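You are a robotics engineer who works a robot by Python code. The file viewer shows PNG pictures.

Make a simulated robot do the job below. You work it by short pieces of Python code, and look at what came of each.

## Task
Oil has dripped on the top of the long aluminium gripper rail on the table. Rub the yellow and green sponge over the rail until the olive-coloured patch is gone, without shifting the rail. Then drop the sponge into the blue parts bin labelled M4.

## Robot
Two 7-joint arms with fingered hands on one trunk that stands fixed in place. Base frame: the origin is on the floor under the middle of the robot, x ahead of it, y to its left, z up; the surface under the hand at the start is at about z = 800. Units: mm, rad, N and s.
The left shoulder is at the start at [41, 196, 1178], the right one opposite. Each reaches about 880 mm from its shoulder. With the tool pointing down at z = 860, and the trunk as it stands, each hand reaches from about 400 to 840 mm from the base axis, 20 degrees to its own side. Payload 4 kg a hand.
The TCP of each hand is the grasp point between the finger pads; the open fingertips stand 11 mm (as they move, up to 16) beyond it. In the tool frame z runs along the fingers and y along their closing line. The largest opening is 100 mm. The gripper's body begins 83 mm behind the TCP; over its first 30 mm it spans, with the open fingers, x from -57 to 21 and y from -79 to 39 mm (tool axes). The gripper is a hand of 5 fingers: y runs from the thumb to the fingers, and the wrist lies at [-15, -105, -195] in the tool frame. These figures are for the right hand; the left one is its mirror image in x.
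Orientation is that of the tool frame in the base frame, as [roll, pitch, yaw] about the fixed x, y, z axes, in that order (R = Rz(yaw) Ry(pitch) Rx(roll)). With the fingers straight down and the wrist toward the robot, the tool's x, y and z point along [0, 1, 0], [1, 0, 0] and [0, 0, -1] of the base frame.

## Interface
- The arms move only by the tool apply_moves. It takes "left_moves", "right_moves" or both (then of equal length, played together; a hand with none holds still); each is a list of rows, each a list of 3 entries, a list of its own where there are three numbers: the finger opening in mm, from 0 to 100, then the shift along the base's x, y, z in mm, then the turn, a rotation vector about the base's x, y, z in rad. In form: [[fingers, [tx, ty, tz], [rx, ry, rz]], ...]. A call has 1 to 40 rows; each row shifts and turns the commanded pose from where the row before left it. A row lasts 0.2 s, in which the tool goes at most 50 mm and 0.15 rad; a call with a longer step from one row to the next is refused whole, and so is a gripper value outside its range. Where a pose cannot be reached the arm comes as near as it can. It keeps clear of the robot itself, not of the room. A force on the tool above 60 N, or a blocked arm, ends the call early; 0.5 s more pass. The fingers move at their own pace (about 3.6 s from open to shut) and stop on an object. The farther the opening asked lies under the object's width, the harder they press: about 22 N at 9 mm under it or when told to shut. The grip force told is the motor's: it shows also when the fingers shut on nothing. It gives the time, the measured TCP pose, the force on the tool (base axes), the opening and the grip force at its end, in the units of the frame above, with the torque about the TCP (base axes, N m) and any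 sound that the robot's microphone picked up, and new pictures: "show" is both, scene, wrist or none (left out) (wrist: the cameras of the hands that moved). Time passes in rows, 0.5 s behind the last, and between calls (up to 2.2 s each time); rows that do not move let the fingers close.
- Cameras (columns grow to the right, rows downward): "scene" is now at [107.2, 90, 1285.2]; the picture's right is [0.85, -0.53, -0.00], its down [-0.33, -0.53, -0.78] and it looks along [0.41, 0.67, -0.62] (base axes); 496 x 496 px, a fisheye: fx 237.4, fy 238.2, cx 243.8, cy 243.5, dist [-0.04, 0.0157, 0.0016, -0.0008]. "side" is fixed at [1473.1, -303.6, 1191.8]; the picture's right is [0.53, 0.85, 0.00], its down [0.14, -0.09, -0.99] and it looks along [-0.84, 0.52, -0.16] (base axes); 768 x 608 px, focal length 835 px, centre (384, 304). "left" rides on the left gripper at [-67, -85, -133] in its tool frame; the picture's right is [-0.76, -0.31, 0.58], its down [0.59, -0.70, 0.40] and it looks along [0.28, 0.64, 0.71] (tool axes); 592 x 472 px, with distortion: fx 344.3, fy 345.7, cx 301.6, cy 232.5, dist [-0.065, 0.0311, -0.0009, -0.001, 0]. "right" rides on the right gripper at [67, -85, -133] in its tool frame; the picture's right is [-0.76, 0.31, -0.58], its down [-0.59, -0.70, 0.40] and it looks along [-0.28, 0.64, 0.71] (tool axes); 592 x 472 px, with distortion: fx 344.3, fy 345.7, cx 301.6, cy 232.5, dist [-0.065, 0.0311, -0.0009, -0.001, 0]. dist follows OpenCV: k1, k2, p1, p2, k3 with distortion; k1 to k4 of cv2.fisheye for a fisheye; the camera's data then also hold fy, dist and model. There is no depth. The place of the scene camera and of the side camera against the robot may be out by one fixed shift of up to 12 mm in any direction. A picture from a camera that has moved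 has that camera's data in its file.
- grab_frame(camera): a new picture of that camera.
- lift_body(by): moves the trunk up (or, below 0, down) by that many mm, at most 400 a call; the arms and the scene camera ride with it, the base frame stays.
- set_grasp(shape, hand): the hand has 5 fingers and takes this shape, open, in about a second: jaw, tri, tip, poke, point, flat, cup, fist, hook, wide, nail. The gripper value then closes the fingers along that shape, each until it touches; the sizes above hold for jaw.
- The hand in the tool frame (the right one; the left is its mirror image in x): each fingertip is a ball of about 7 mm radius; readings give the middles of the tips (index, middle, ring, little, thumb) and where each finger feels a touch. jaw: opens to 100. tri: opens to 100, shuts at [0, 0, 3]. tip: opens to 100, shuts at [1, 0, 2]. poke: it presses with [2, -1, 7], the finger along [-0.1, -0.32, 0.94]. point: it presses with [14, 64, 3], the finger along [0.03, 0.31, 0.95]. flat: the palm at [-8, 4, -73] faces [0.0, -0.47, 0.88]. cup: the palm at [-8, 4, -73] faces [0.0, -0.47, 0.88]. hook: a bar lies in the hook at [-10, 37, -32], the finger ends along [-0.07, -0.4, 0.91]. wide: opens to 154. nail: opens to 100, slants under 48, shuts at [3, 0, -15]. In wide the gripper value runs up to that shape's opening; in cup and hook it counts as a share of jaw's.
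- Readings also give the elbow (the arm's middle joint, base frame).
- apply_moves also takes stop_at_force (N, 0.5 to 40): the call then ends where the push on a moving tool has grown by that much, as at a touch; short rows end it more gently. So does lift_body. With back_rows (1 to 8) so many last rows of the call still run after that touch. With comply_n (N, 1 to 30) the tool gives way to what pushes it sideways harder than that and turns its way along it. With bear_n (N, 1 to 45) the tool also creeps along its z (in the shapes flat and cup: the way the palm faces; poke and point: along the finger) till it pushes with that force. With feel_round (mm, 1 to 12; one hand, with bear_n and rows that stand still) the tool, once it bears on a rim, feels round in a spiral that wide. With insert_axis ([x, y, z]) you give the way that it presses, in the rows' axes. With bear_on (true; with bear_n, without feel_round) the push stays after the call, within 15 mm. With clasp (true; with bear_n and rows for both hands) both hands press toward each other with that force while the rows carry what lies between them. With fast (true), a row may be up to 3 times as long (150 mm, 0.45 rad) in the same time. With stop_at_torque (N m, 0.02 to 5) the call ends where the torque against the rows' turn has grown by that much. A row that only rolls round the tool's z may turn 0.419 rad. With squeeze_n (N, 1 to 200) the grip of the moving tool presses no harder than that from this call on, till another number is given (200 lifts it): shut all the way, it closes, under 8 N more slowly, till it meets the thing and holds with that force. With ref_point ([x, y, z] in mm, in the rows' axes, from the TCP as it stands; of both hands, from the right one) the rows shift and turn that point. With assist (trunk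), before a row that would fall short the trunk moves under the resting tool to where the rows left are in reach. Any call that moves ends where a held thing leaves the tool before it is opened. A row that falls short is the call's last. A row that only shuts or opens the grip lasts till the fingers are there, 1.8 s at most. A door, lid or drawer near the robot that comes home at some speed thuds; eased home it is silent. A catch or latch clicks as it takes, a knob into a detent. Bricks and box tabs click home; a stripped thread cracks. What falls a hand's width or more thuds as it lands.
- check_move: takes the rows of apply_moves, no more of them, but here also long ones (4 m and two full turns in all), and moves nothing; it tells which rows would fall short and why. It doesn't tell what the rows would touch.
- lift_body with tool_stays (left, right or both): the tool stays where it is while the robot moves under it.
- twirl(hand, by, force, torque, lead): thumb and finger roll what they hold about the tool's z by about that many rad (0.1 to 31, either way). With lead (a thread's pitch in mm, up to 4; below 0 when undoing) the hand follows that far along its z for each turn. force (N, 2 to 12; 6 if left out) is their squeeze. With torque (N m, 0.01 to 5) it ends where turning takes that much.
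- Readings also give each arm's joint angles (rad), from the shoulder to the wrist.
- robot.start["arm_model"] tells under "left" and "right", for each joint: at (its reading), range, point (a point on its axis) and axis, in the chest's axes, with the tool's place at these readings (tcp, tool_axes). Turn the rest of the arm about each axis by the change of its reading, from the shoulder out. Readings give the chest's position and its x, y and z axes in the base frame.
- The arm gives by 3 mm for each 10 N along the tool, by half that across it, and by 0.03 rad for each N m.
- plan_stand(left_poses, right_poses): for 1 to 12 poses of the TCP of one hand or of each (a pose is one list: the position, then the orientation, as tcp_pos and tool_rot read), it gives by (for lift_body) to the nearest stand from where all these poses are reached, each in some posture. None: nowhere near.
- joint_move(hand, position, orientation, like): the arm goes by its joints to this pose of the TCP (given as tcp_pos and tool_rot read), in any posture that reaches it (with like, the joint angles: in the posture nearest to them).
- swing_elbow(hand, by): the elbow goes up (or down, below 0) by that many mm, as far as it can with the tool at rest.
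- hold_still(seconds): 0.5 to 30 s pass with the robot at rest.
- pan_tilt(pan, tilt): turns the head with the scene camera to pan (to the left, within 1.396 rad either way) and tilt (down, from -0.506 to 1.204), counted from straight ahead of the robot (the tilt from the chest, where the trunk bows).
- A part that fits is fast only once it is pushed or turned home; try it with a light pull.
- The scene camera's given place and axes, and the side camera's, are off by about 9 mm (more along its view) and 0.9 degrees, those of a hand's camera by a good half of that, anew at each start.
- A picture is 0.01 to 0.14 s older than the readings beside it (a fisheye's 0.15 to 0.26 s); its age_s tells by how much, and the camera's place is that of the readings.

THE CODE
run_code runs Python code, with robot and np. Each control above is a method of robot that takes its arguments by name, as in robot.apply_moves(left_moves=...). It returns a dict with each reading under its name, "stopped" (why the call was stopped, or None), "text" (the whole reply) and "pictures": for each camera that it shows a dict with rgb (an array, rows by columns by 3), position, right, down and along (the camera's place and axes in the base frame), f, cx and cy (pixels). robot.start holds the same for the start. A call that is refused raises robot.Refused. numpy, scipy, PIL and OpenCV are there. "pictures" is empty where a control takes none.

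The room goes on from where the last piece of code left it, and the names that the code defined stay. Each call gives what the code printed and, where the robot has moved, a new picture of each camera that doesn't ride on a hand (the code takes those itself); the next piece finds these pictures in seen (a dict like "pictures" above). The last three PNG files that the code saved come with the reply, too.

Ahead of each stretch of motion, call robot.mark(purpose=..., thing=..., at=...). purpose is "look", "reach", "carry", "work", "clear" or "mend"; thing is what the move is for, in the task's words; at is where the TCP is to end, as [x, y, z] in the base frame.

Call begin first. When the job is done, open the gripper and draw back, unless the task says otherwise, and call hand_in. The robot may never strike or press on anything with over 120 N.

Request:
begin()

```text
The code runs in /workdir/runs/start0.
clock: 0.0
left_tcp_pos: [289.8, 430.6, 1176.3]
left_tool_rot: [3.141, 0.001, 1.57]
left_force: [0.1, 0.5, -0.1]
left_torque: [0.0, -0.01, 0.0]
left_gripper_width: 99.8
left_grasp_force: 0.1
left_shape: jaw
left_fingertips: [[-5.7, 54.7, 0.1], [11.0, 56.5, 4.7], [27.5, 58.0, -0.1], [42.8, 52.2, -20.6], [-0.3, -57.7, 3.2]]
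left_joint angles: [-0.099, 1.271, 1.199, 2.229, 1.627, -1.979, 0.41]
left_elbow: [37.8, 532.4, 1104.5]
right_tcp_pos: [622.8, 9.9, 1145.1]
right_tool_rot: [-3.141, 0.0, 1.571]
right_force: [0.4, -0.1, 0.6]
right_torque: [-0.02, 0.0, 0.01]
right_gripper_width: 100.0
right_grasp_force: 0.1
right_shape: jaw
right_fingertips: [[6.4, 55.3, -0.9], [-11.7, 57.5, 3.8], [-27.8, 56.7, 0.0], [-42.9, 52.6, -20.5], [-0.2, -58.5, 3.2]]
right_joint angles: [1.983, 0.323, -1.592, 1.433, -1.843, 1.417, -2.007]
right_elbow: [356.5, -274.8, 1288.2]
trunk travel left (down, up): [-376.0, 371.0]
chest position: [21.1, 0.9, 1178.6]
chest axes: [[0.9975, 0.0005, -0.0711], [-0.0005, 1.0, -0.0002], [0.0711, 0.0002, 0.9975]]
head pan, tilt: [1.018, 0.67]
at 0 s; pictures: scene, side
```

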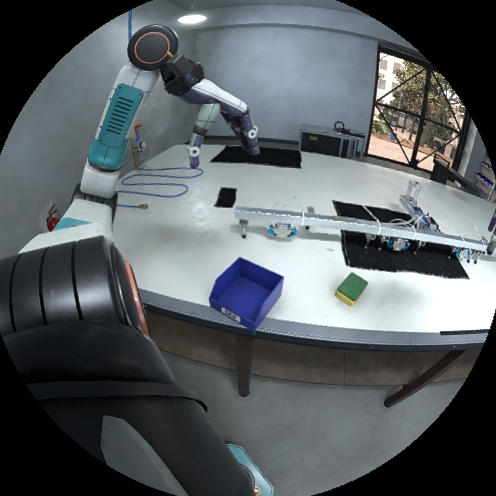

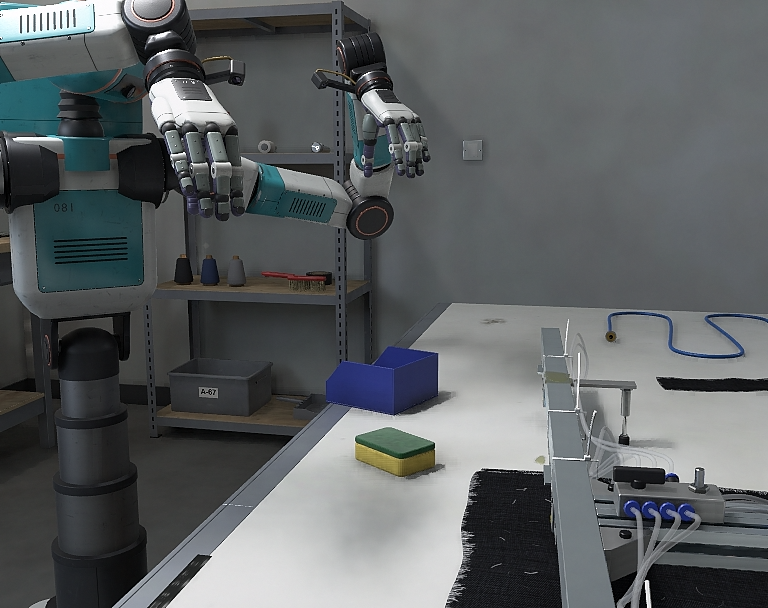

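```python
from PIL import Image
import cv2
print(robot.start.keys())
print(robot.start['arm_model'])
P={}
for c in ['scene','side','left','right']:
    r=robot.grab_frame(camera=c)
    p=r['pictures'][c]
    P[c]=p
    print(c,{k:v for k,v in p.items() if k!='rgb'})
def save(p,name,box=None,s=2):
    im=Image.fromarray(p['rgb'] if isinstance(p,dict) else p)
    if box: im=im.crop(box)
    im=im.resize((int(im.width*s),int(im.height*s)),Image.BICUBIC)
    im.save(name)
save(P['scene'],'a.png',None,2)
save(P['left'],'b.png',None,1.6)
save(P['right'],'c.png',None,1.6)
```

```text
dict_keys(['stopped', 'text', 'clock', 'left_tcp_pos', 'left_tool_rot', 'left_force', 'left_torque', 'left_gripper_width', 'left_grasp_force', 'left_shape', 'left_fingertips', 'left_joint angles', 'left_elbow', 'right_tcp_pos', 'right_tool_rot', 'right_force', 'right_torque', 'right_gripper_width', 'right_grasp_force', 'right_shape', 'right_fingertips', 'right_joint angles', 'right_elbow', 'trunk travel left (down, up)', 'chest position', 'chest axes', 'head pan, tilt', 'pictures', 'arm_model'])
{'left': {'at': [-0.09879, 1.27095, 1.19834, 2.22844, 1.62595, -1.97903, 0.41068], 'range': [[-1.15192, 2.96706], [-0.40143, 2.56563], [-2.56563, 2.56563], [0.03491, 2.51327], [-2.86234, 2.86234], [-2.00713, 2.00713], [-3.00197, 3.00197]], 'point': [[19.5, 125.0, 0.3], [19.5, 196.0, 0.3], [16.5, 294.4, -29.9], [23.2, 532.3, -74.7], [68.8, 523.3, 20.5], [149.3, 444.3, 204.0], [185.4, 444.4, 162.6]], 'axis': [[0.0, -1.0, -0.0002], [0.9952, 0.0, -0.0983], [0.029, -0.9554, 0.2938], [0.8927, -0.1074, -0.4376], [-0.3737, 0.3663, -0.8522], [-0.3007, -0.9169, -0.2623], [-0.657, -0.0002, 0.7539]], 'slides': [False, False, False, False, False, False, False], 'tcp': [268.1, 429.4, 17.0], 'tool_axes': [[-0.0002, 1.0,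 0.0001], [0.9975, 0.0002, 0.071], [0.071, 0.0001, -0.9975]]}, 'right': {'at': [1.98287, 0.32289, -1.59139, 1.43361, -1.84307, 1.41791, -2.00695], 'range': [[-1.15192, 2.96706], [-0.40143, 2.56563], [-2.56563, 2.56563], [0.03491, 2.51327], [-2.86234, 2.86234], [-2.00713, 2.00713], [-3.00197, 3.00197]], 'point': [[19.5, -125.4, 0.2], [19.5, -196.4, 0.2], [109.0, -229.1, 39.4], [326.8, -276.5, 134.0], [393.8, -199.2, 161.2], [483.2, -6.2, 195.5], [519.3, -6.2, 154.1]], 'axis': [[0.0, -1.0, -0.0002], [0.4009, 0.0001, -0.9161], [0.8688, -0.3174, 0.3801], [-0.3948, 0.0193, 0.9185], [0.4149, 0.8958, 0.1595], [-0.6833, 0.4225, -0.5954], [0.6569, 0.0, -0.7539]], 'slides': [False, False, False, False, False, False, False], 'tcp': [601.9, 8.8, 8.5], 'tool_axes': [[0.0001, 1.0, 0.0001], [0.9975, -0.0001, 0.0709], [0.0709, 0.0001, -0.9975]]}}
scene {'position': array([ 107.2,   90. , 1285.2]), 'right': array([ 8.510e-01, -5.251e-01, -2.000e-04]), 'down': array([-0.3267, -0.529 , -0.7832]), 'along': array([ 0.4112,  0.6666, -0.6218]), 'f': 237.4, 'cx': 243.8, 'cy': 243.5, 'fy': 238.2, 'dist': array([-0.04  ,  0.0157,  0.0016, -0.0008]), 'model': 'fisheye', 'age_s': 0.227}
side {'position': array([1473.1, -303.6, 1191.8]), 'right': array([0.5294, 0.8484, 0.    ]), 'down': array([ 0.1378, -0.086 , -0.9867]), 'along': array([-0.8371,  0.5224, -0.1624]), 'f': 835.2, 'cx': 384.0, 'cy': 304.0, 'age_s': 0.033}
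left {'position': array([ 206.1,  362.8, 1309.5]), 'right': array([-0.3067, -0.7557, -0.5787]), 'down': array([-0.7039,  0.5893, -0.3966]), 'along': array([ 0.6407,  0.2857, -0.7126]), 'f': 344.3, 'cx': 301.6, 'cy': 232.5, 'fy': 345.7, 'dist': array([-0.065 ,  0.0311, -0.0009, -0.001 ,  0.    ]), 'model': 'radial', 'age_s': 0.016}
right {'position': array([ 537. ,   76.2, 1276.4]), 'right': array([ 0.3065, -0.7561,  0.5783]), 'down': array([-0.7038, -0.589 , -0.3971]), 'along': array([ 0.6409, -0.2853, -0.7127]), 'f': 344.3, 'cx': 301.6, 'cy': 232.5, 'fy': 345.7, 'dist': array([-0.065 ,  0.0311, -0.0009, -0.001 ,  0.    ]), 'model': 'radial', 'age_s': 0.024}
at 0 s; pictures: a.png, b.png, c.png
```

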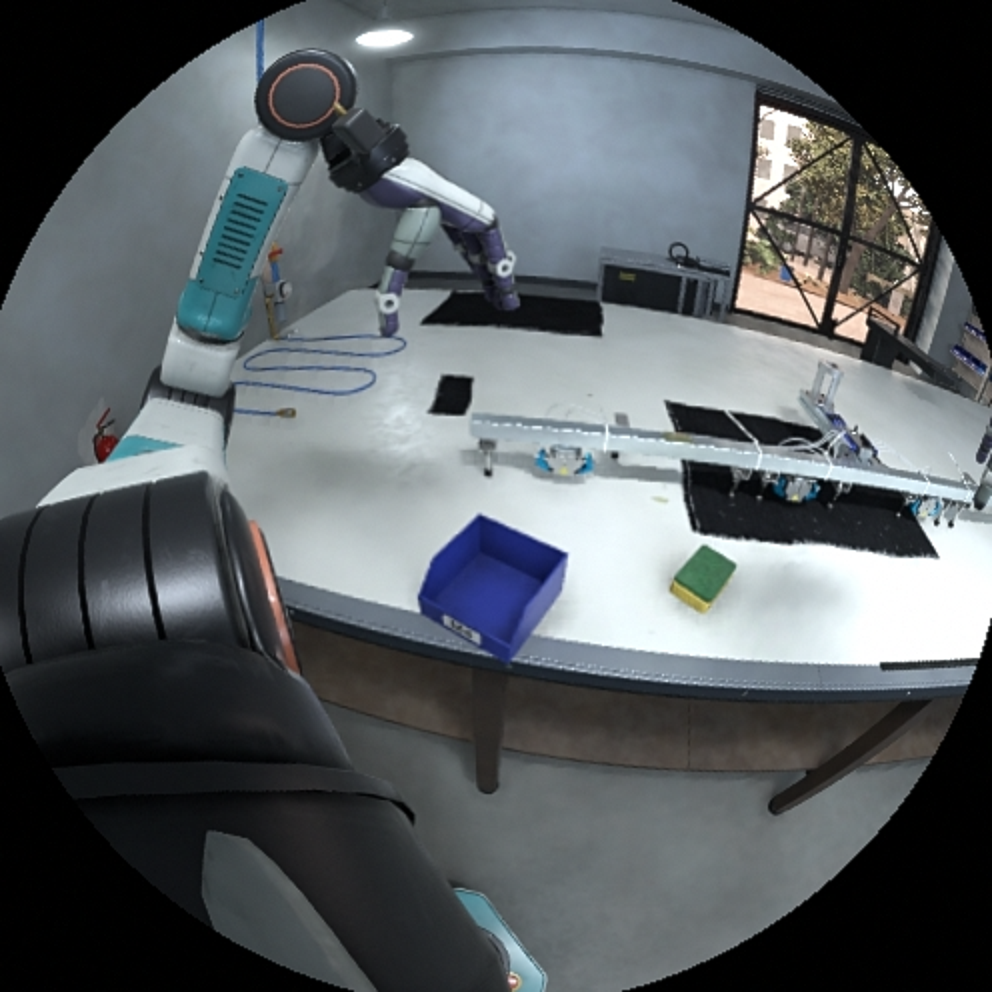

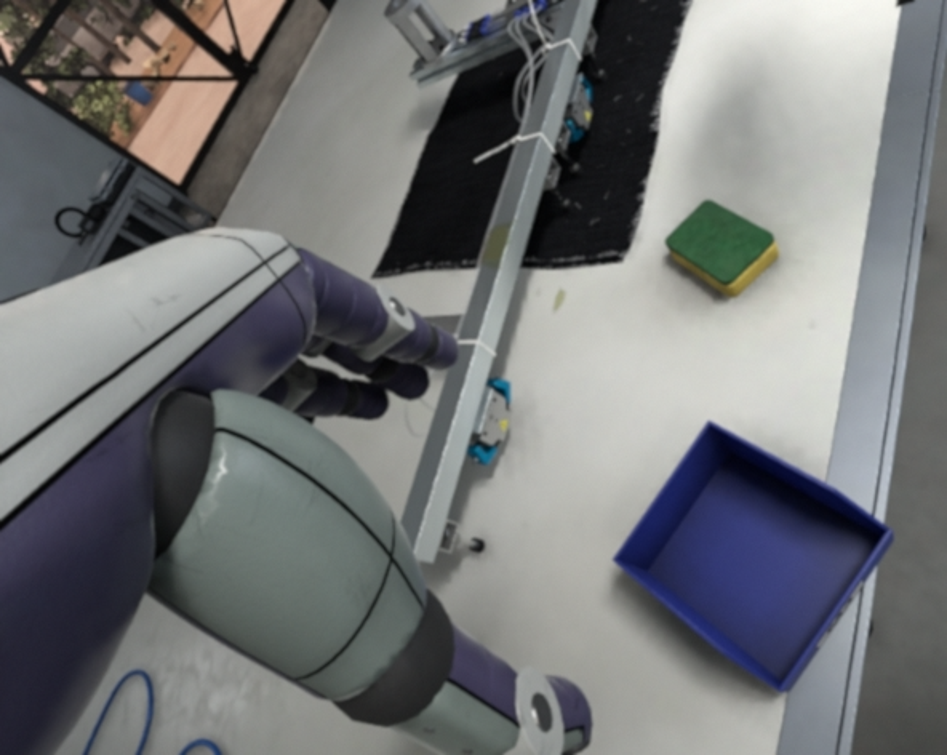

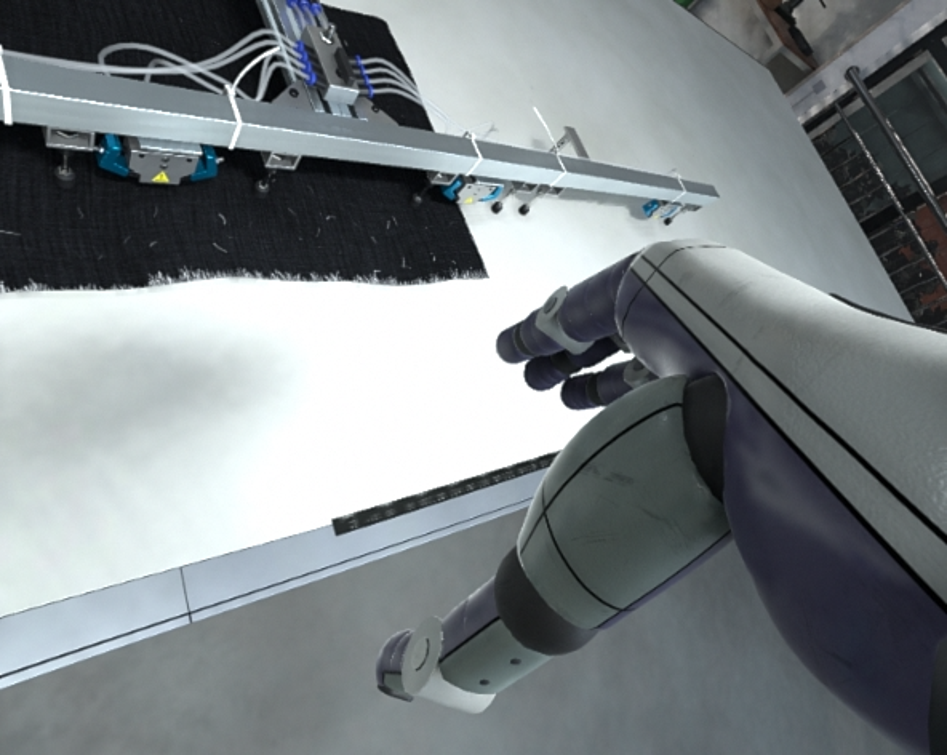

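```python
def Kmat(p):
    return np.array([[p['f'],0,p['cx']],[0,p.get('fy',p['f']),p['cy']],[0,0,1.]])
def Rm(p): return np.array([p['right'],p['down'],p['along']],float)
def ray(p,u,v):
    K=Kmat(p); pt=np.array([[[u,v]]],float)
    m=p.get('model')
    if m=='fisheye': x=cv2.fisheye.undistortPoints(pt,K,np.array(p['dist'],float))[0,0]
    elif m: x=cv2.undistortPoints(pt,K,np.array(p['dist'],float))[0,0]
    else: x=[(u-K[0,2])/K[0,0],(v-K[1,2])/K[1,1]]
    d=Rm(p).T@np.array([x[0],x[1],1.]); return d/np.linalg.norm(d)
def proj(p,X):
    X=np.atleast_2d(np.array(X,float)); c=(X-p['position'])@Rm(p).T
    K=Kmat(p); m=p.get('model')
    if m=='fisheye': return cv2.fisheye.projectPoints(c[None],np.zeros(3),np.zeros(3),K,np.array(p['dist'],float))[0][0]
    return cv2.projectPoints(c,np.zeros(3),np.zeros(3),K,np.array(p['dist'],float) if m else None)[0][:,0]
def onz(p,u,v,z):
    d=ray(p,u,v); o=np.array(p['position']); return o+d*(z-o[2])/d[2]
def tri(obs):
    A=np.zeros((3,3));b=np.zeros(3)
    for p,u,v in obs:
        d=ray(p,u,v);M=np.eye(3)-np.outer(d,d);A+=M;b+=M@p['position']
    X=np.linalg.solve(A,b)
    return X.round(1),[round(float(np.linalg.norm(np.cross(X-p['position'],ray(p,u,v)))),1) for p,u,v in obs]
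from PIL import ImageDraw
def zoom(p,name,box,s=5,step=20,pts=None):
    im=Image.fromarray(p['rgb']).crop(box)
    im=im.resize((int(im.width*s),int(im.height*s)),Image.BICUBIC)
    d=ImageDraw.Draw(im)
    for u in range(-(-box[0]//step)*step,box[2],step):
        x=(u-box[0]+.5)*s; d.line([(x,0),(x,8)],fill='red'); d.text((x+2,8),str(u),fill='red')
    for v in range(-(-box[1]//step)*step,box[3],step):
        y=(v-box[1]+.5)*s; d.line([(0,y),(8,y)],fill='red'); d.text((10,y-4),str(v),fill='red')
    if pts is not None:
        for u,v in proj(p,pts):
            x=(u-box[0]+.5)*s;y=(v-box[1]+.5)*s; d.ellipse([x-2,y-2,x+2,y+2],fill='red')
    im.save(name)
zoom(P['side'],'a.png',(310,300,650,500),3.5)
zoom(P['left'],'b.png',(270,60,500,250),5)
zoom(P['scene'],'c.png',(200,180,400,340),5.5)
```

```text
at 0 s; pictures: a.png, b.png, c.png
```

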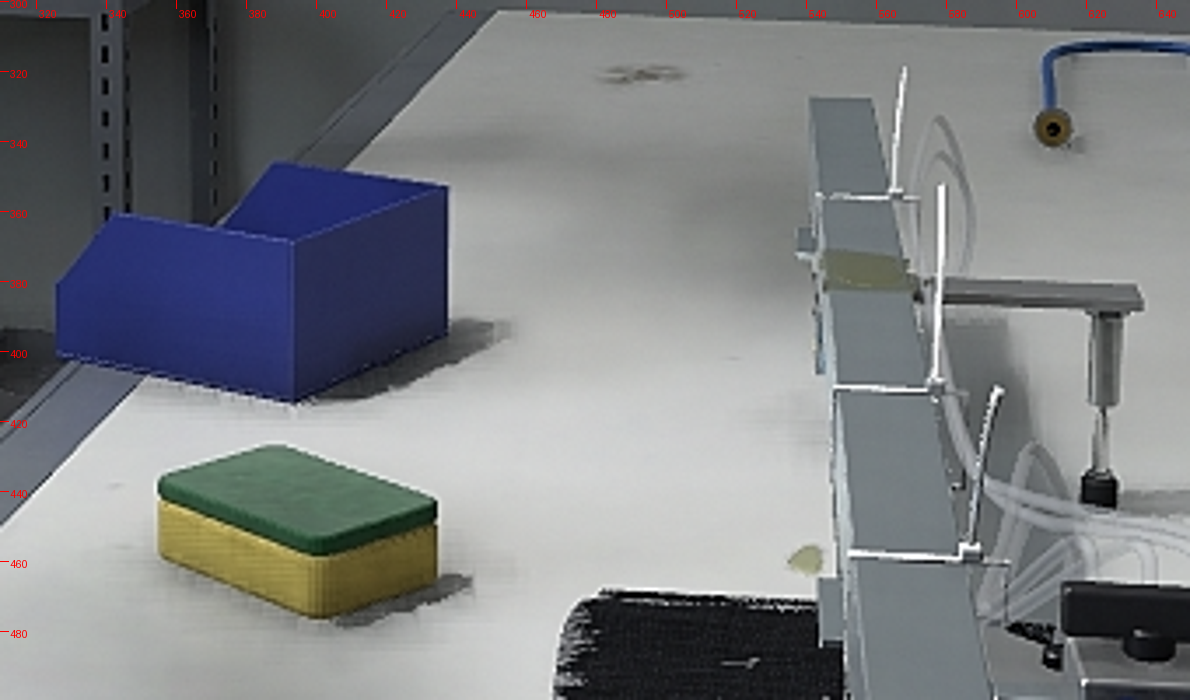

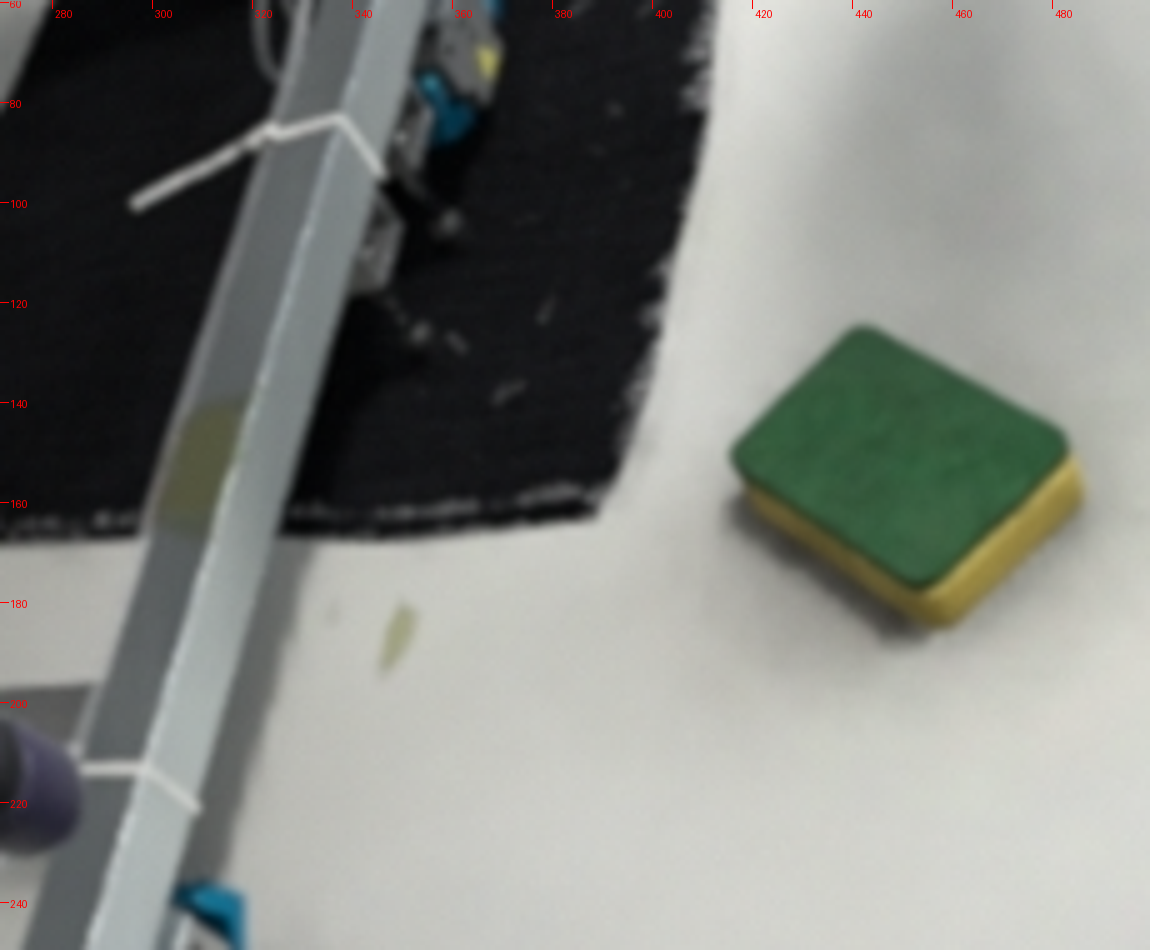

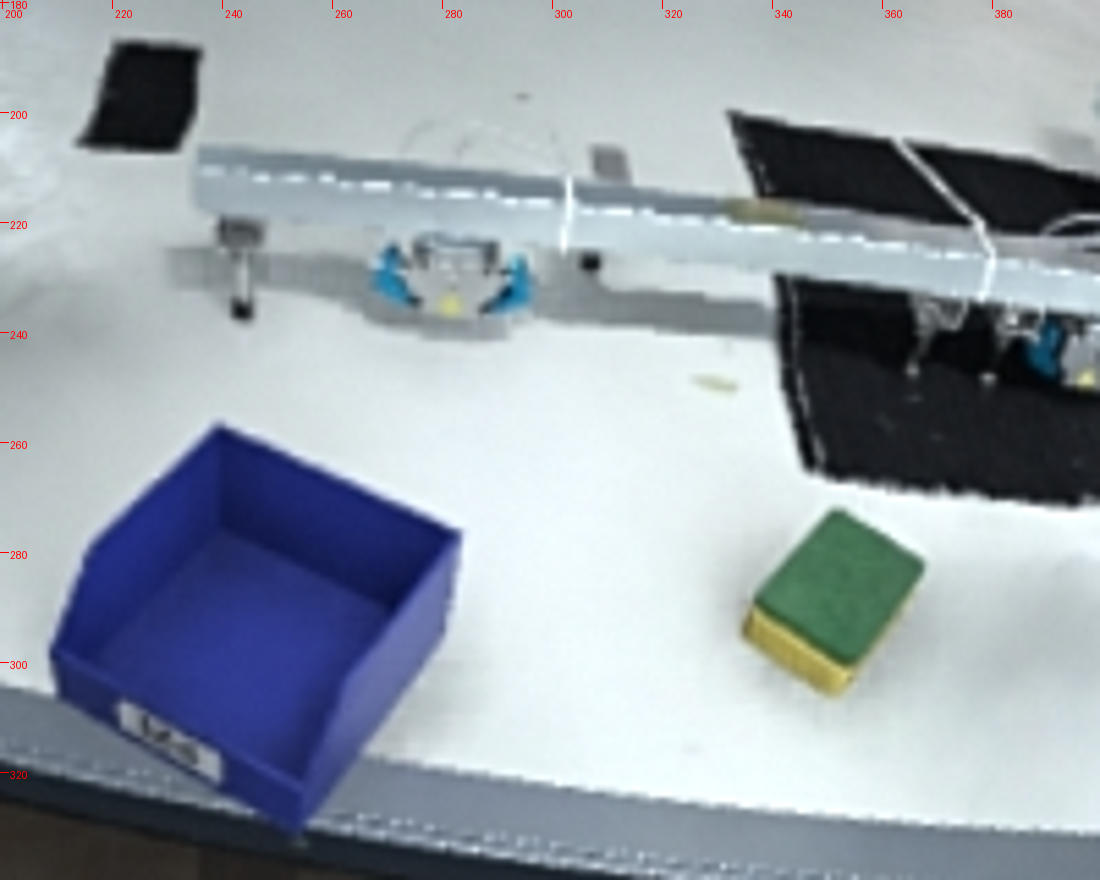

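```python
S=lambda x,y:(P['side'],310+x/3.5-.5,300+y/3.5-.5)
L=lambda x,y:(P['left'],270+x/5-.5,60+y/5-.5)
L2=lambda x,y:(P['left'],x/1.6-.5,y/1.6-.5)
R2=lambda x,y:(P['right'],x/1.6-.5,y/1.6-.5)
C=lambda x,y:(P['scene'],200+x/5.5-.5,180+y/5.5-.5)
OBS={'spA':[C(838,505),L(725,457),S(445,503)],
'spB':[C(928,563),L(862,318),S(318,545)],
'spC':[C(848,668),L(1078,438),S(152,482)],
'spD':[C(750,603),L(922,590),S(278,442)],
'binE':[C(220,425),S(447,186),L2(615,558)],
'binF':[C(461,532),S(295,241),L2(710,423)],
'binG':[C(305,790),S(57,285),L2(892,533)],
'binH':[C(51,652),L2(783,689)],
'patch':[S(866,271),L(203,467),C(765,212)],
'tie1':[S(819,196),L(148,768),C(569,205)],
'tie2':[S(836,387),L(341,119),C(993,256)],
'tie2head':[S(937,385),L(270,133),C(978,222)],
'tie2tip':[S(942,186),L(132,206),C(897,140)],
'tie3':[S(850,554),L2(571,41),R2(239,122)],
'tie3head':[S(970,551),L2(549,47),R2(230,90)],
'end1':[S(809,98),C(197,170)],
'end2':[S(871,98),C(200,146)],
'drip':[S(806,558),L(399,636),C(715,384)],
'cloth':[S(580,597),L(598,518),C(805,470)],
}
for k,o in OBS.items(): print(k,*tri(o))
```

```text
spA [617.1 305.7 831.7] [8.1, 6.4, 5.9]
spB [626.7 244.1 831.7] [8.2, 8.2, 4.2]
spC [533.7 228.3 831.9] [8.4, 8.2, 4.4]
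spD [523.5 289.8 832.4] [9.3, 6.9, 6.9]
binE [347.9 497.7 875.4] [8.5, 8.4, 3.1]
binF [399.7 377.1 876.6] [6.9, 7.3, 3.9]
binG [278.4 321.6 839. ] [4.2, 6.0, 2.1]
binH [224.7 442.3 827.7] [1.2, 1.2]
patch [689.8 447.  915.8] [6.1, 7.1, 10.6]
tie1 [590.3 513.8 915.4] [8.1, 6.9, 11.8]
tie2 [792.3 336.  916. ] [5.4, 9.7, 11.3]
tie2head [813.5 360.1 918.7] [4.9, 10.3, 11.4]
tie2tip [762.7 410.9 966.3] [6.1, 8.5, 12.5]
tie3 [915.4 227.3 918.3] [4.4, 2.0, 2.8]
tie3head [936.5 250.9 921.3] [4.1, 2.1, 3.0]
end1 [426.  659.  912.8] [9.6, 9.6]
end2 [442.5 684.  912.4] [10.1, 10.1]
drip [671.8 437.4 800.8] [6.0, 8.5, 11.1]
cloth [654.4 347.7 801.6] [0.3, 7.8, 7.7]
at 0 s; pictures: none, as the robot has not moved
```

```python
from scipy.spatial.transform import Rotation as Rot
st=robot.start
def tips(r,h):
    Rr=Rot.from_euler('xyz',r[h+'_tool_rot']).as_matrix()
    return np.array(r[h+'_tcp_pos'])+np.array(r[h+'_fingertips'])@Rr.T
TL=tips(st,'left');TR=tips(st,'right')
print(TL,TR)
zoom(P['side'],'a.png',(170,110,450,240),4.5,pts=np.vstack([TL,TR]))
zoom(P['scene'],'b.png',(170,90,290,190),8,pts=TL)
zoom(P['left'],'c.png',(150,150,450,472),3,pts=TL)
print(proj(P['side'],np.vstack([TL,TR])),proj(P['scene'],np.vstack([TL,TR])),proj(P['left'],TL),proj(P['right'],TR))
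```

```text
[[ 344.4954932   424.85637796 1176.2381182 ]
 [ 346.31151351  441.55032983 1171.62248809]
 [ 347.82181124  458.05392501 1176.40687383]
 [ 342.02186482  473.37903743 1196.88812259]
 [ 232.10168345  430.34271258 1173.06610607]] [[ 678.09921902   16.3112631  1145.9672261 ]
 [ 680.3001196    -1.78828901 1141.26592309]
 [ 679.50565098  -17.88845115 1145.06639654]
 [ 675.42087665  -32.98928343 1165.56882282]
 [ 564.29815573    9.68808474 1141.93467079]]
[[396.9190789  176.43052122]
 [406.29886612 179.29615215]
 [415.39869652 176.21666116]
 [421.31282491 163.32487358]
 [363.89633114 177.63601902]
 [235.40398439 212.69104978]
 [219.22940681 218.07459676]
 [203.23070204 214.68242212]
 [186.12138119 193.8087097 ]
 [191.14541105 211.77280207]] [[258.73858146 146.36006177]
 [254.22732959 146.58978365]
 [249.98714459 142.18350012]
 [243.01987513 130.81771527]
 [197.50320559 158.15063816]
 [496.34928134 224.90918926]
 [501.4417056  230.98456015]
 [507.52066728 233.69520871]
 [516.91500887 230.06158159]
 [496.86898115 246.65432669]] [[280.70127969 218.77433325]
 [264.4624719  236.42565098]
 [239.54874549 247.33724783]
 [198.14571852 256.9266104 ]
 [351.99213377 424.72599083]] [[324.08237725 211.40865157]
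 [342.03503298 230.43140288]
 [364.61051189 244.33347152]
 [406.28558142 251.29694891]
 [252.699675   420.49514444]]
at 0 s; pictures: a.png, b.png, c.png
```

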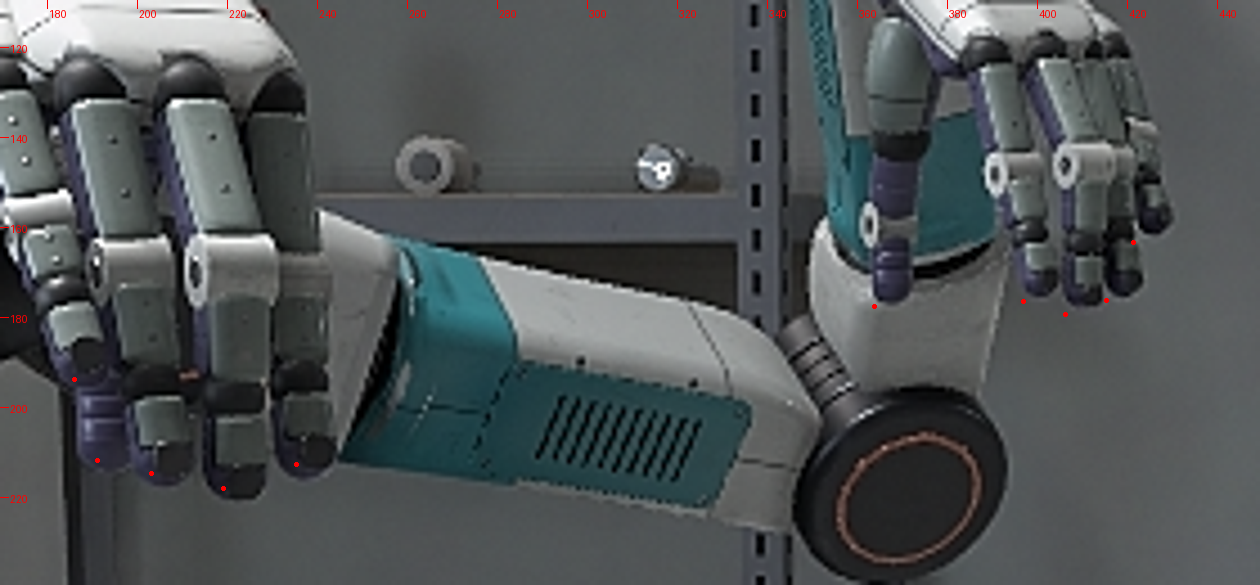

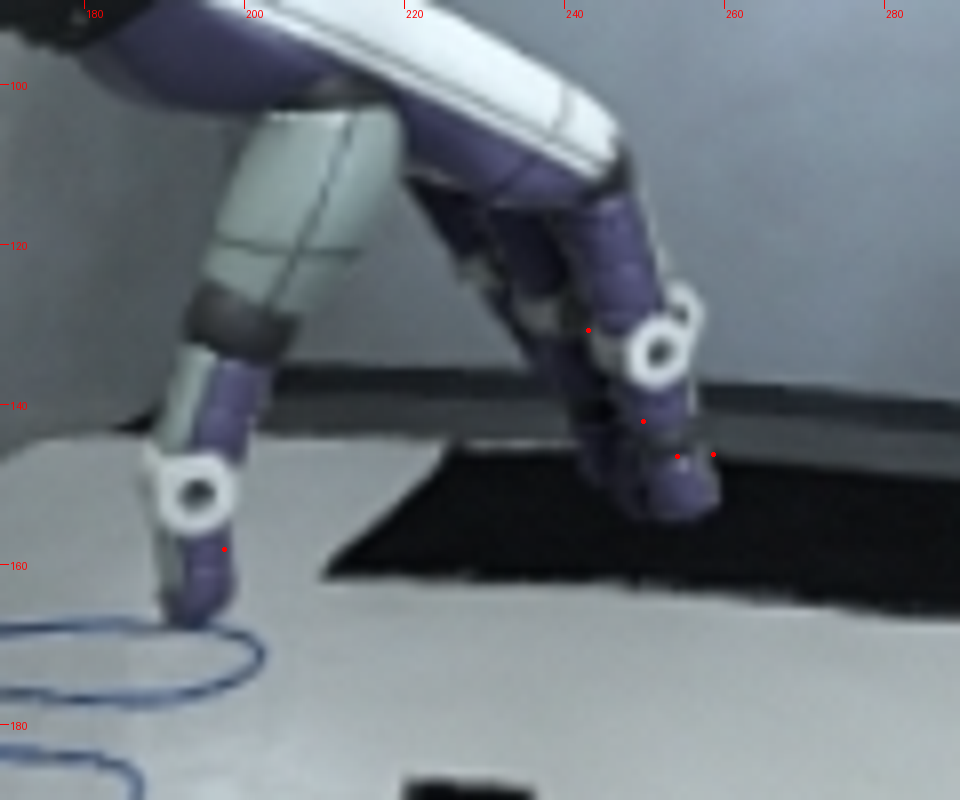

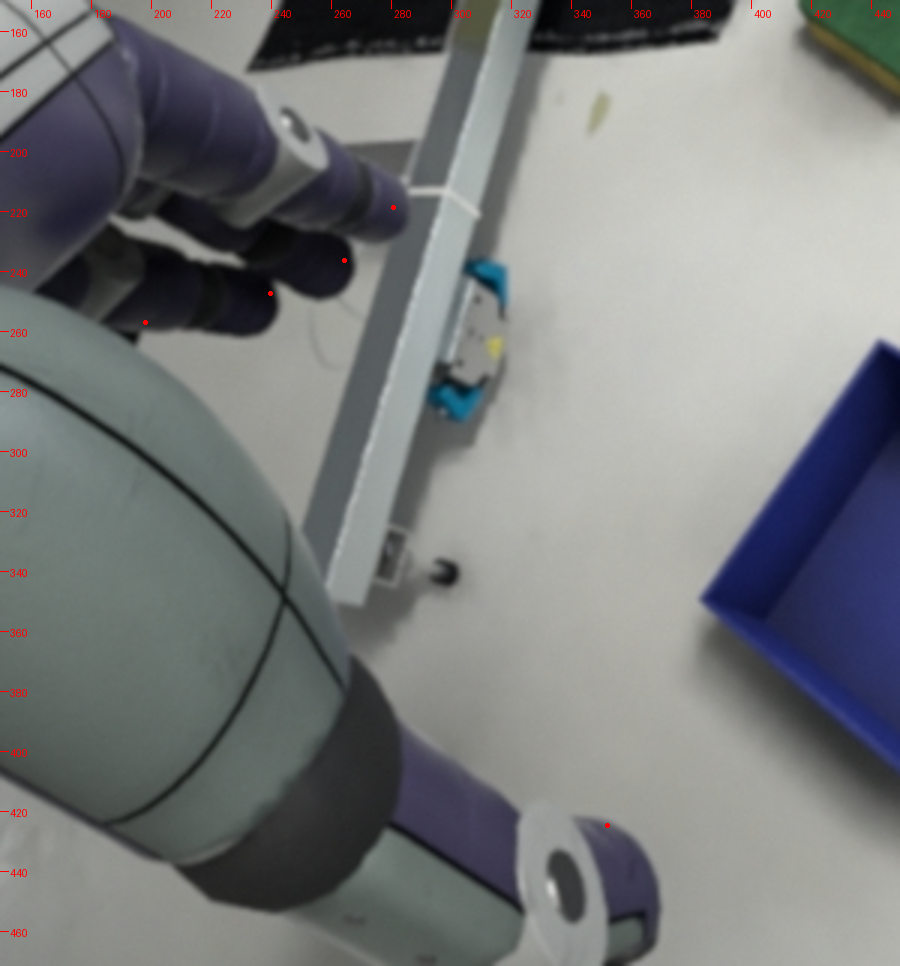

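```python
from scipy.optimize import least_squares
names={id(P[c]):c for c in P}
anch=[]
for X,(x,y) in zip(np.vstack([TL,TR]),[(1040,278),(1084,287),(1124,278),(1154,216),(890,285),(305,449),(234,471),(163,458),(82,355),(103,445)]):
    anch.append(('side',X,170+x/4.5-.5,110+y/4.5-.5,1.5))
for X,(x,y) in zip(TL[[0,4]],[(682,487),(196,590)]): anch.append(('scene',X,170+x/8-.5,90+y/8-.5,1.2))
for X,(x,y) in zip(TL[[0,1,2,4]],[(378,208),(322,265),(248,303),(605,868)]): anch.append(('left',X,150+x/3-.5,150+y/3-.5,4))
for X,(x,y) in zip(TR[[0,1,2,4]],[(514,345),(542,372),(578,392),(405,658)]): anch.append(('right',X,x/1.6-.5,y/1.6-.5,4))
cams=['scene','side','left','right']; keys=list(OBS)
def adj(p,d):
    q=dict(p); Rr=Rot.from_rotvec(d[3:]).as_matrix()
    q['position']=p['position']+d[:3]
    for k in ['right','down','along']: q[k]=Rr@p[k]
    return q
def res(x):
    Q={c:adj(P[c],x[6*i:6*i+6]) for i,c in enumerate(cams)}
    r=[]
    for i,c in enumerate(cams):
        s=1 if i<2 else .55
        r+=list(x[6*i:6*i+3]/(7*s))+list(x[6*i+3:6*i+6]/(.011*s))
    Xs=x[24:].reshape(-1,3)
    for k,X in zip(keys,Xs):
        for p,u,v in OBS[k]:
            r+=list((proj(Q[names[id(p)]],X)[0]-[u,v])/.7)
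    for c,X,u,v,s in anch: r+=list((proj(Q[c],X)[0]-[u,v])/s)
    return np.array(r)
x0=np.r_[np.zeros(24),np.concatenate([tri(OBS[k])[0] for k in keys])]
sol=least_squares(res,x0,loss='soft_l1',x_scale='jac')
D=sol.x[:24].reshape(4,6);print(D.round(4),sol.cost)
W=dict(zip(keys,sol.x[24:].reshape(-1,3)))
Q={c:adj(P[c],D[i]) for i,c in enumerate(cams)}
for k in keys: print(k,W[k].round(1),[ (proj(Q[names[id(p)]],W[k])[0]-[u,v]).round(1).tolist() for p,u,v in OBS[k]])
def ortho(p,z,x0,x1,y0,y1,s=3,org=(0,0),ang=0):
    a=np.arange(x0,x1,1/s);b=np.arange(y1,y0,-1/s)
    A,B=np.meshgrid(a,b)
    X=org[0]+A*np.cos(ang)-B*np.sin(ang);Y=org[1]+A*np.sin(ang)+B*np.cos(ang)
    uv=proj(p,np.c_[X.ravel(),Y.ravel(),np.full(X.size,z)]).reshape(*X.shape,2).astype(np.float32)
    return cv2.remap(p['rgb'],uv[...,0],uv[...,1],cv2.INTER_CUBIC)
d=W['tie3']-W['end1']; ang=np.arctan2(d[1],d[0]);print(np.degrees(ang))
zr=W['patch'][2]
ims=[ortho(Q[c],zr,-200,200,-50,50,3,W['patch'][:2],ang) for c in ['left','scene','side']]
Image.fromarray(np.vstack(ims)).save('a.png')
zoom(P['side'],'b.png',(470,300,768,608),3.3)
zoom(P['scene'],'c.png',(320,160,496,300),6)
```

```text
[[-8.6280e-01 -4.1342e+00  7.4206e+00  1.9000e-03 -9.5000e-03 -1.0400e-02]
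 [-3.6947e+00  4.0651e+00  1.6564e+00 -4.8000e-03 -5.6000e-03  5.4000e-03]
 [ 5.5583e+00  6.2930e-01 -7.1614e+00 -3.8000e-03 -4.0000e-04  2.1000e-03]
 [-2.9212e+00  7.4140e-01  4.4839e+00 -7.0000e-04  9.0000e-04  8.0000e-04]] 24.676875176014462
spA [623.4 301.4 832.1] [[-0.6, -0.2], [-0.2, -0.2], [-0.2, 0.1]]
spB [634.6 238.8 831.5] [[0.3, 0.1], [0.1, 0.1], [0.1, -0.1]]
spC [542.5 223.1 831. ] [[1.0, -0.4], [0.3, 0.4], [0.1, 0.0]]
spD [531.  285.9 832.5] [[0.1, -1.2], [-0.1, 0.2], [-0.4, 0.2]]
binE [353.3 492.9 875.5] [[0.0, -0.1], [-0.1, 0.1], [-0.0, 0.0]]
binF [405.4 373.3 875.5] [[-0.3, 0.1], [-0.3, 0.1], [-0.3, -0.1]]
binG [283.5 318.8 835.7] [[-1.3, 0.6], [0.1, -0.1], [-0.1, -0.3]]
binH [230.8 438.1 837.1] [[0.1, -0.0], [0.0, 0.0]]
patch [693.7 441.6 917. ] [[0.2, -0.1], [0.4, -0.2], [-0.5, 0.1]]
tie1 [594.6 508.  916.9] [[-0.2, 0.2], [-0.2, 0.1], [0.2, -0.3]]
tie2 [798.3 330.1 917.6] [[-0.0, -0.0], [-0.0, 0.0], [0.1, 0.1]]
tie2head [819.4 353.6 920.1] [[0.1, -0.1], [-0.1, 0.2], [0.4, 0.6]]
tie2tip [766.5 405.6 968. ] [[0.2, -0.1], [0.8, -0.1], [-0.5, -0.4]]
tie3 [913.9 228.4 917.2] [[-0.3, 0.3], [-0.8, -0.3], [-0.2, -0.1]]
tie3head [934.6 252.1 920.1] [[-0.1, 0.0], [-0.8, 0.1], [0.1, 0.1]]
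end1 [433.2 648.9 915.6] [[-0.0, 0.0], [-0.0, -0.0]]
end2 [449.7 673.4 915.6] [[-0.1, 0.1], [-0.0, -0.2]]
drip [677.4 431.4 802.6] [[0.1, -0.1], [0.3, 0.2], [0.3, -0.2]]
cloth [659.5 340.1 800.2] [[1.8, -0.4], [3.7, -0.0], [0.2, 1.9]]
-41.179578999268486
at 0 s; pictures: a.png, b.png, c.png
```

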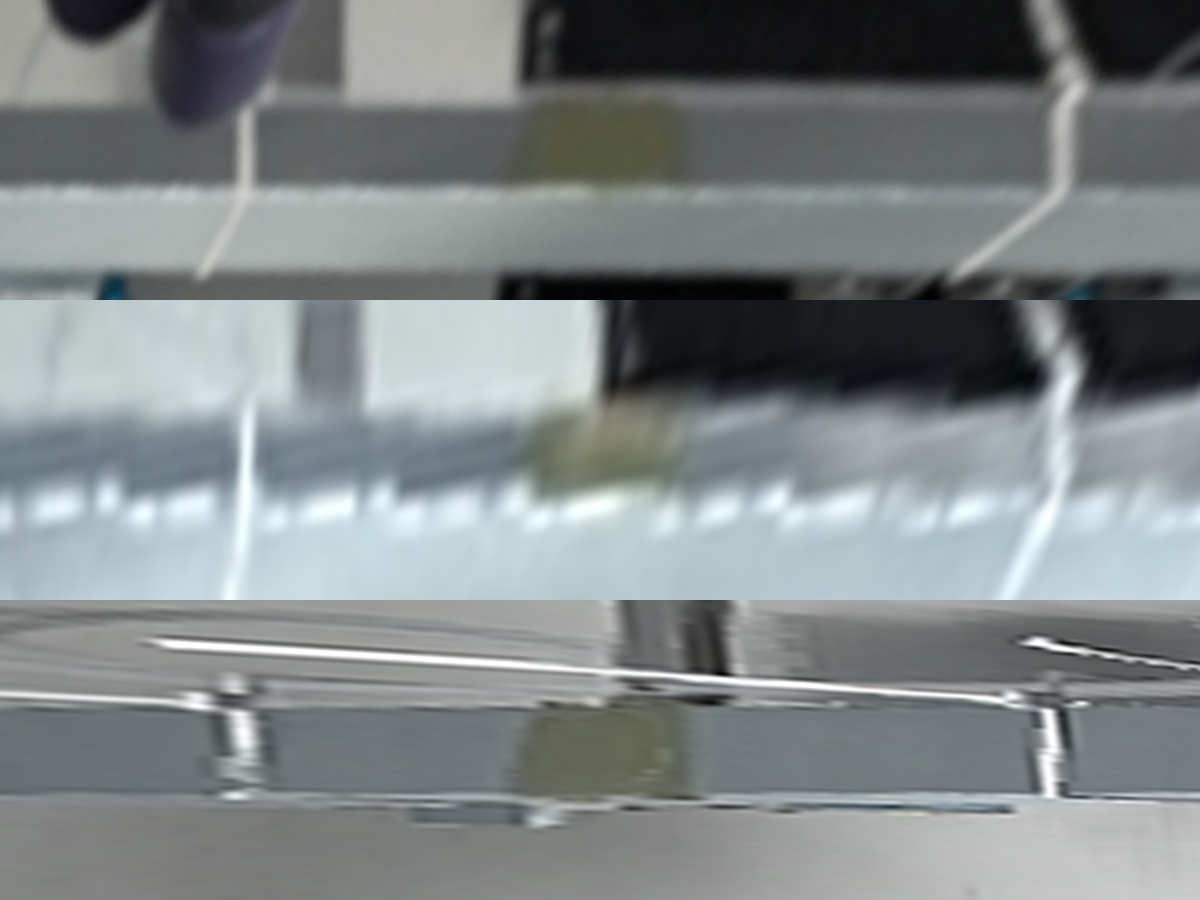

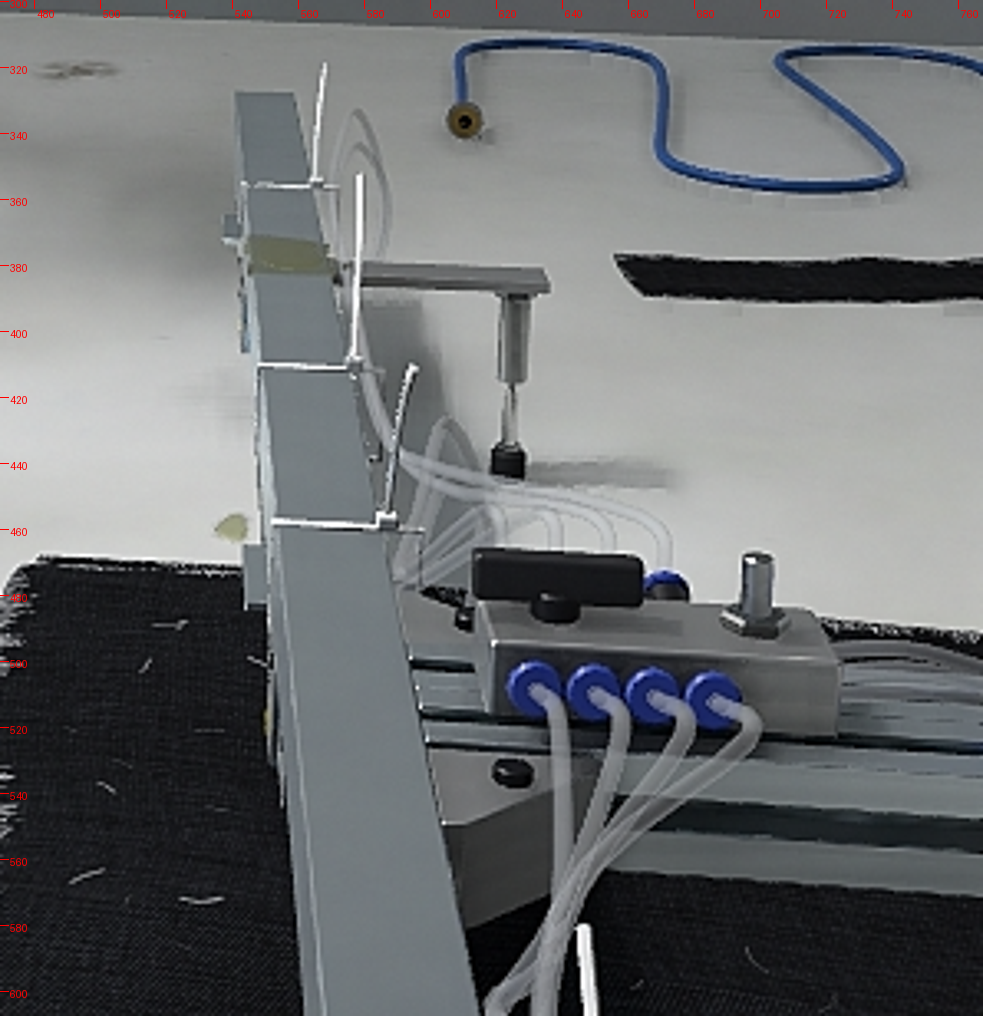

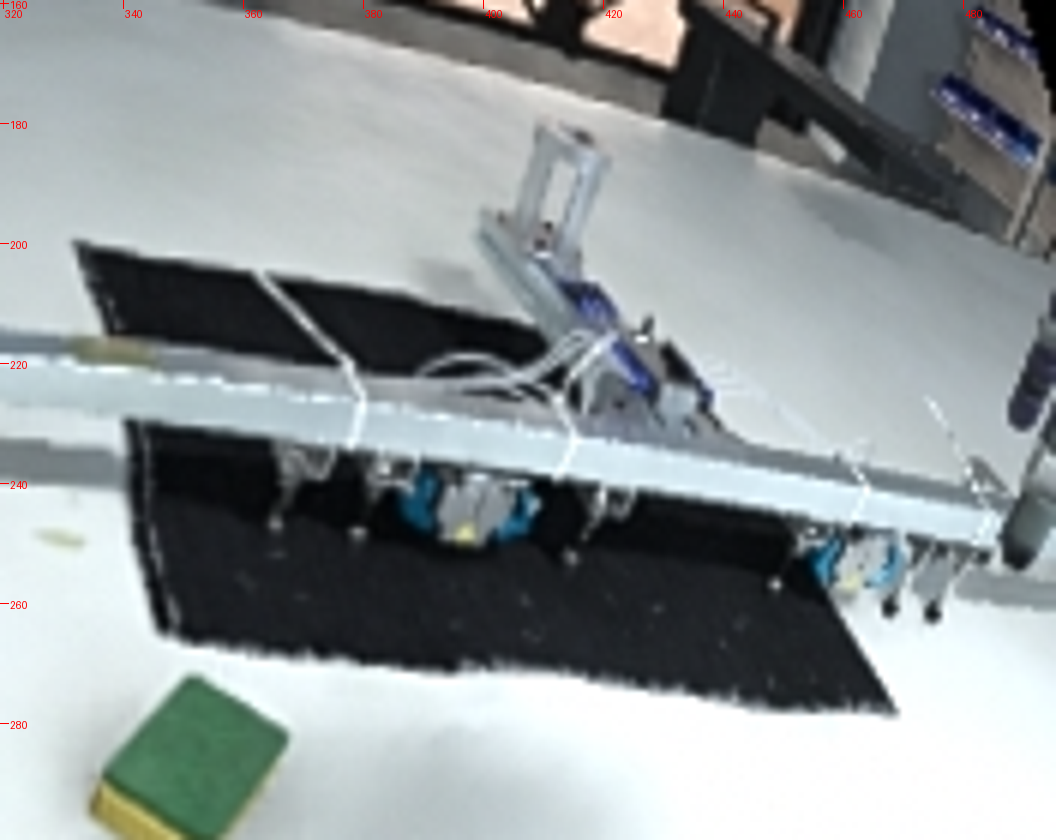

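```python
sp=np.mean([W[k] for k in ['spA','spB','spC','spD']],0)
dl=(W['spA']-W['spD']+W['spB']-W['spC'])/2; ds=(W['spA']-W['spB']+W['spD']-W['spC'])/2
print(sp,np.linalg.norm(dl),np.linalg.norm(ds),np.degrees(np.arctan2(dl[1],dl[0])),np.degrees(np.arctan2(ds[1],ds[0])))
bc=np.mean([W[k] for k in ['binE','binF','binG','binH']],0);print(bc)
U=np.array([np.cos(ang),np.sin(ang),0]);V=np.array([-np.sin(ang),np.cos(ang),0]);pc=W['patch']
def chk(way,p0=st['left_tcp_pos'],a0=0):
    rows=[];p=np.array(p0);a=a0
    for q,b in way:
        q=np.array(q,float);rows.append([80,(q-p).tolist(),[0,0,float(np.radians(b-a))]]);p=q;a=b
    r=robot.check_move(left_moves=rows);print(r['text']);return r
Z=np.array([0,0,1.])
r=chk([([583,262,900],99.8),([583,262,825],99.8),([600,290,975],90),(pc+55*Z,48.8),(pc+22*Z,48.8),(pc+22*Z+50*U,48.8),(pc+22*Z-50*U,48.8),(pc+70*Z,48.8),([318,406,960],24),([318,406,850],24)])
print(r.keys())
r=chk([([583,262,900],-80.2),([583,262,825],-80.2),([600,290,975],-70),(pc+55*Z,-41.2),(pc+22*Z,-41.2),(pc+22*Z+30*U,-41.2),(pc+22*Z-50*U,-41.2),(pc+70*Z,-41.2),([318,406,960],-66),([318,406,850],-66)])
```

```text
[582.86427118 262.27707868 831.78517081] 93.5402104343901 63.67980233834099 9.579863388802487 100.28158158218558
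[318.24310241 405.74408485 855.95015986]
left hand would fall short: row 1, 2, 3, 6, 9, 10 (row 1: joint 1, 2 at its end (1 is at the shoulder); short by 40.0 mm and 0.157 rad; another posture of the arm reaches the last pose; with assist the robot looks for a place from which the rows are in reach)
left fingertips at the last pose, as now bent (base frame): [[371.0, 422.0, 850.0], [366.0, 438.0, 846.0], [360.0, 454.0, 850.0], [349.0, 466.0, 871.0], [265.0, 381.0, 847.0]]
dict_keys(['stopped', 'text', 'left hand would fall short', 'left fingertips at the last pose, as now bent (base frame)', 'pictures'])
left hand would fall short: row 2, 3, 4, 5, 6, 7, 8 (row 2: joint 1, 5 at its end (1 is at the shoulder); short by 74.0 mm and 0.0 rad; another posture of the arm reaches the last pose; with assist the robot looks for a place from which the rows are in reach)
left fingertips at the last pose, as now bent (base frame): [[335.0, 352.0, 850.0], [352.0, 357.0, 846.0], [368.0, 363.0, 850.0], [379.0, 374.0, 871.0], [295.0, 458.0, 847.0]]
at 0 s; pictures: scene, side
```

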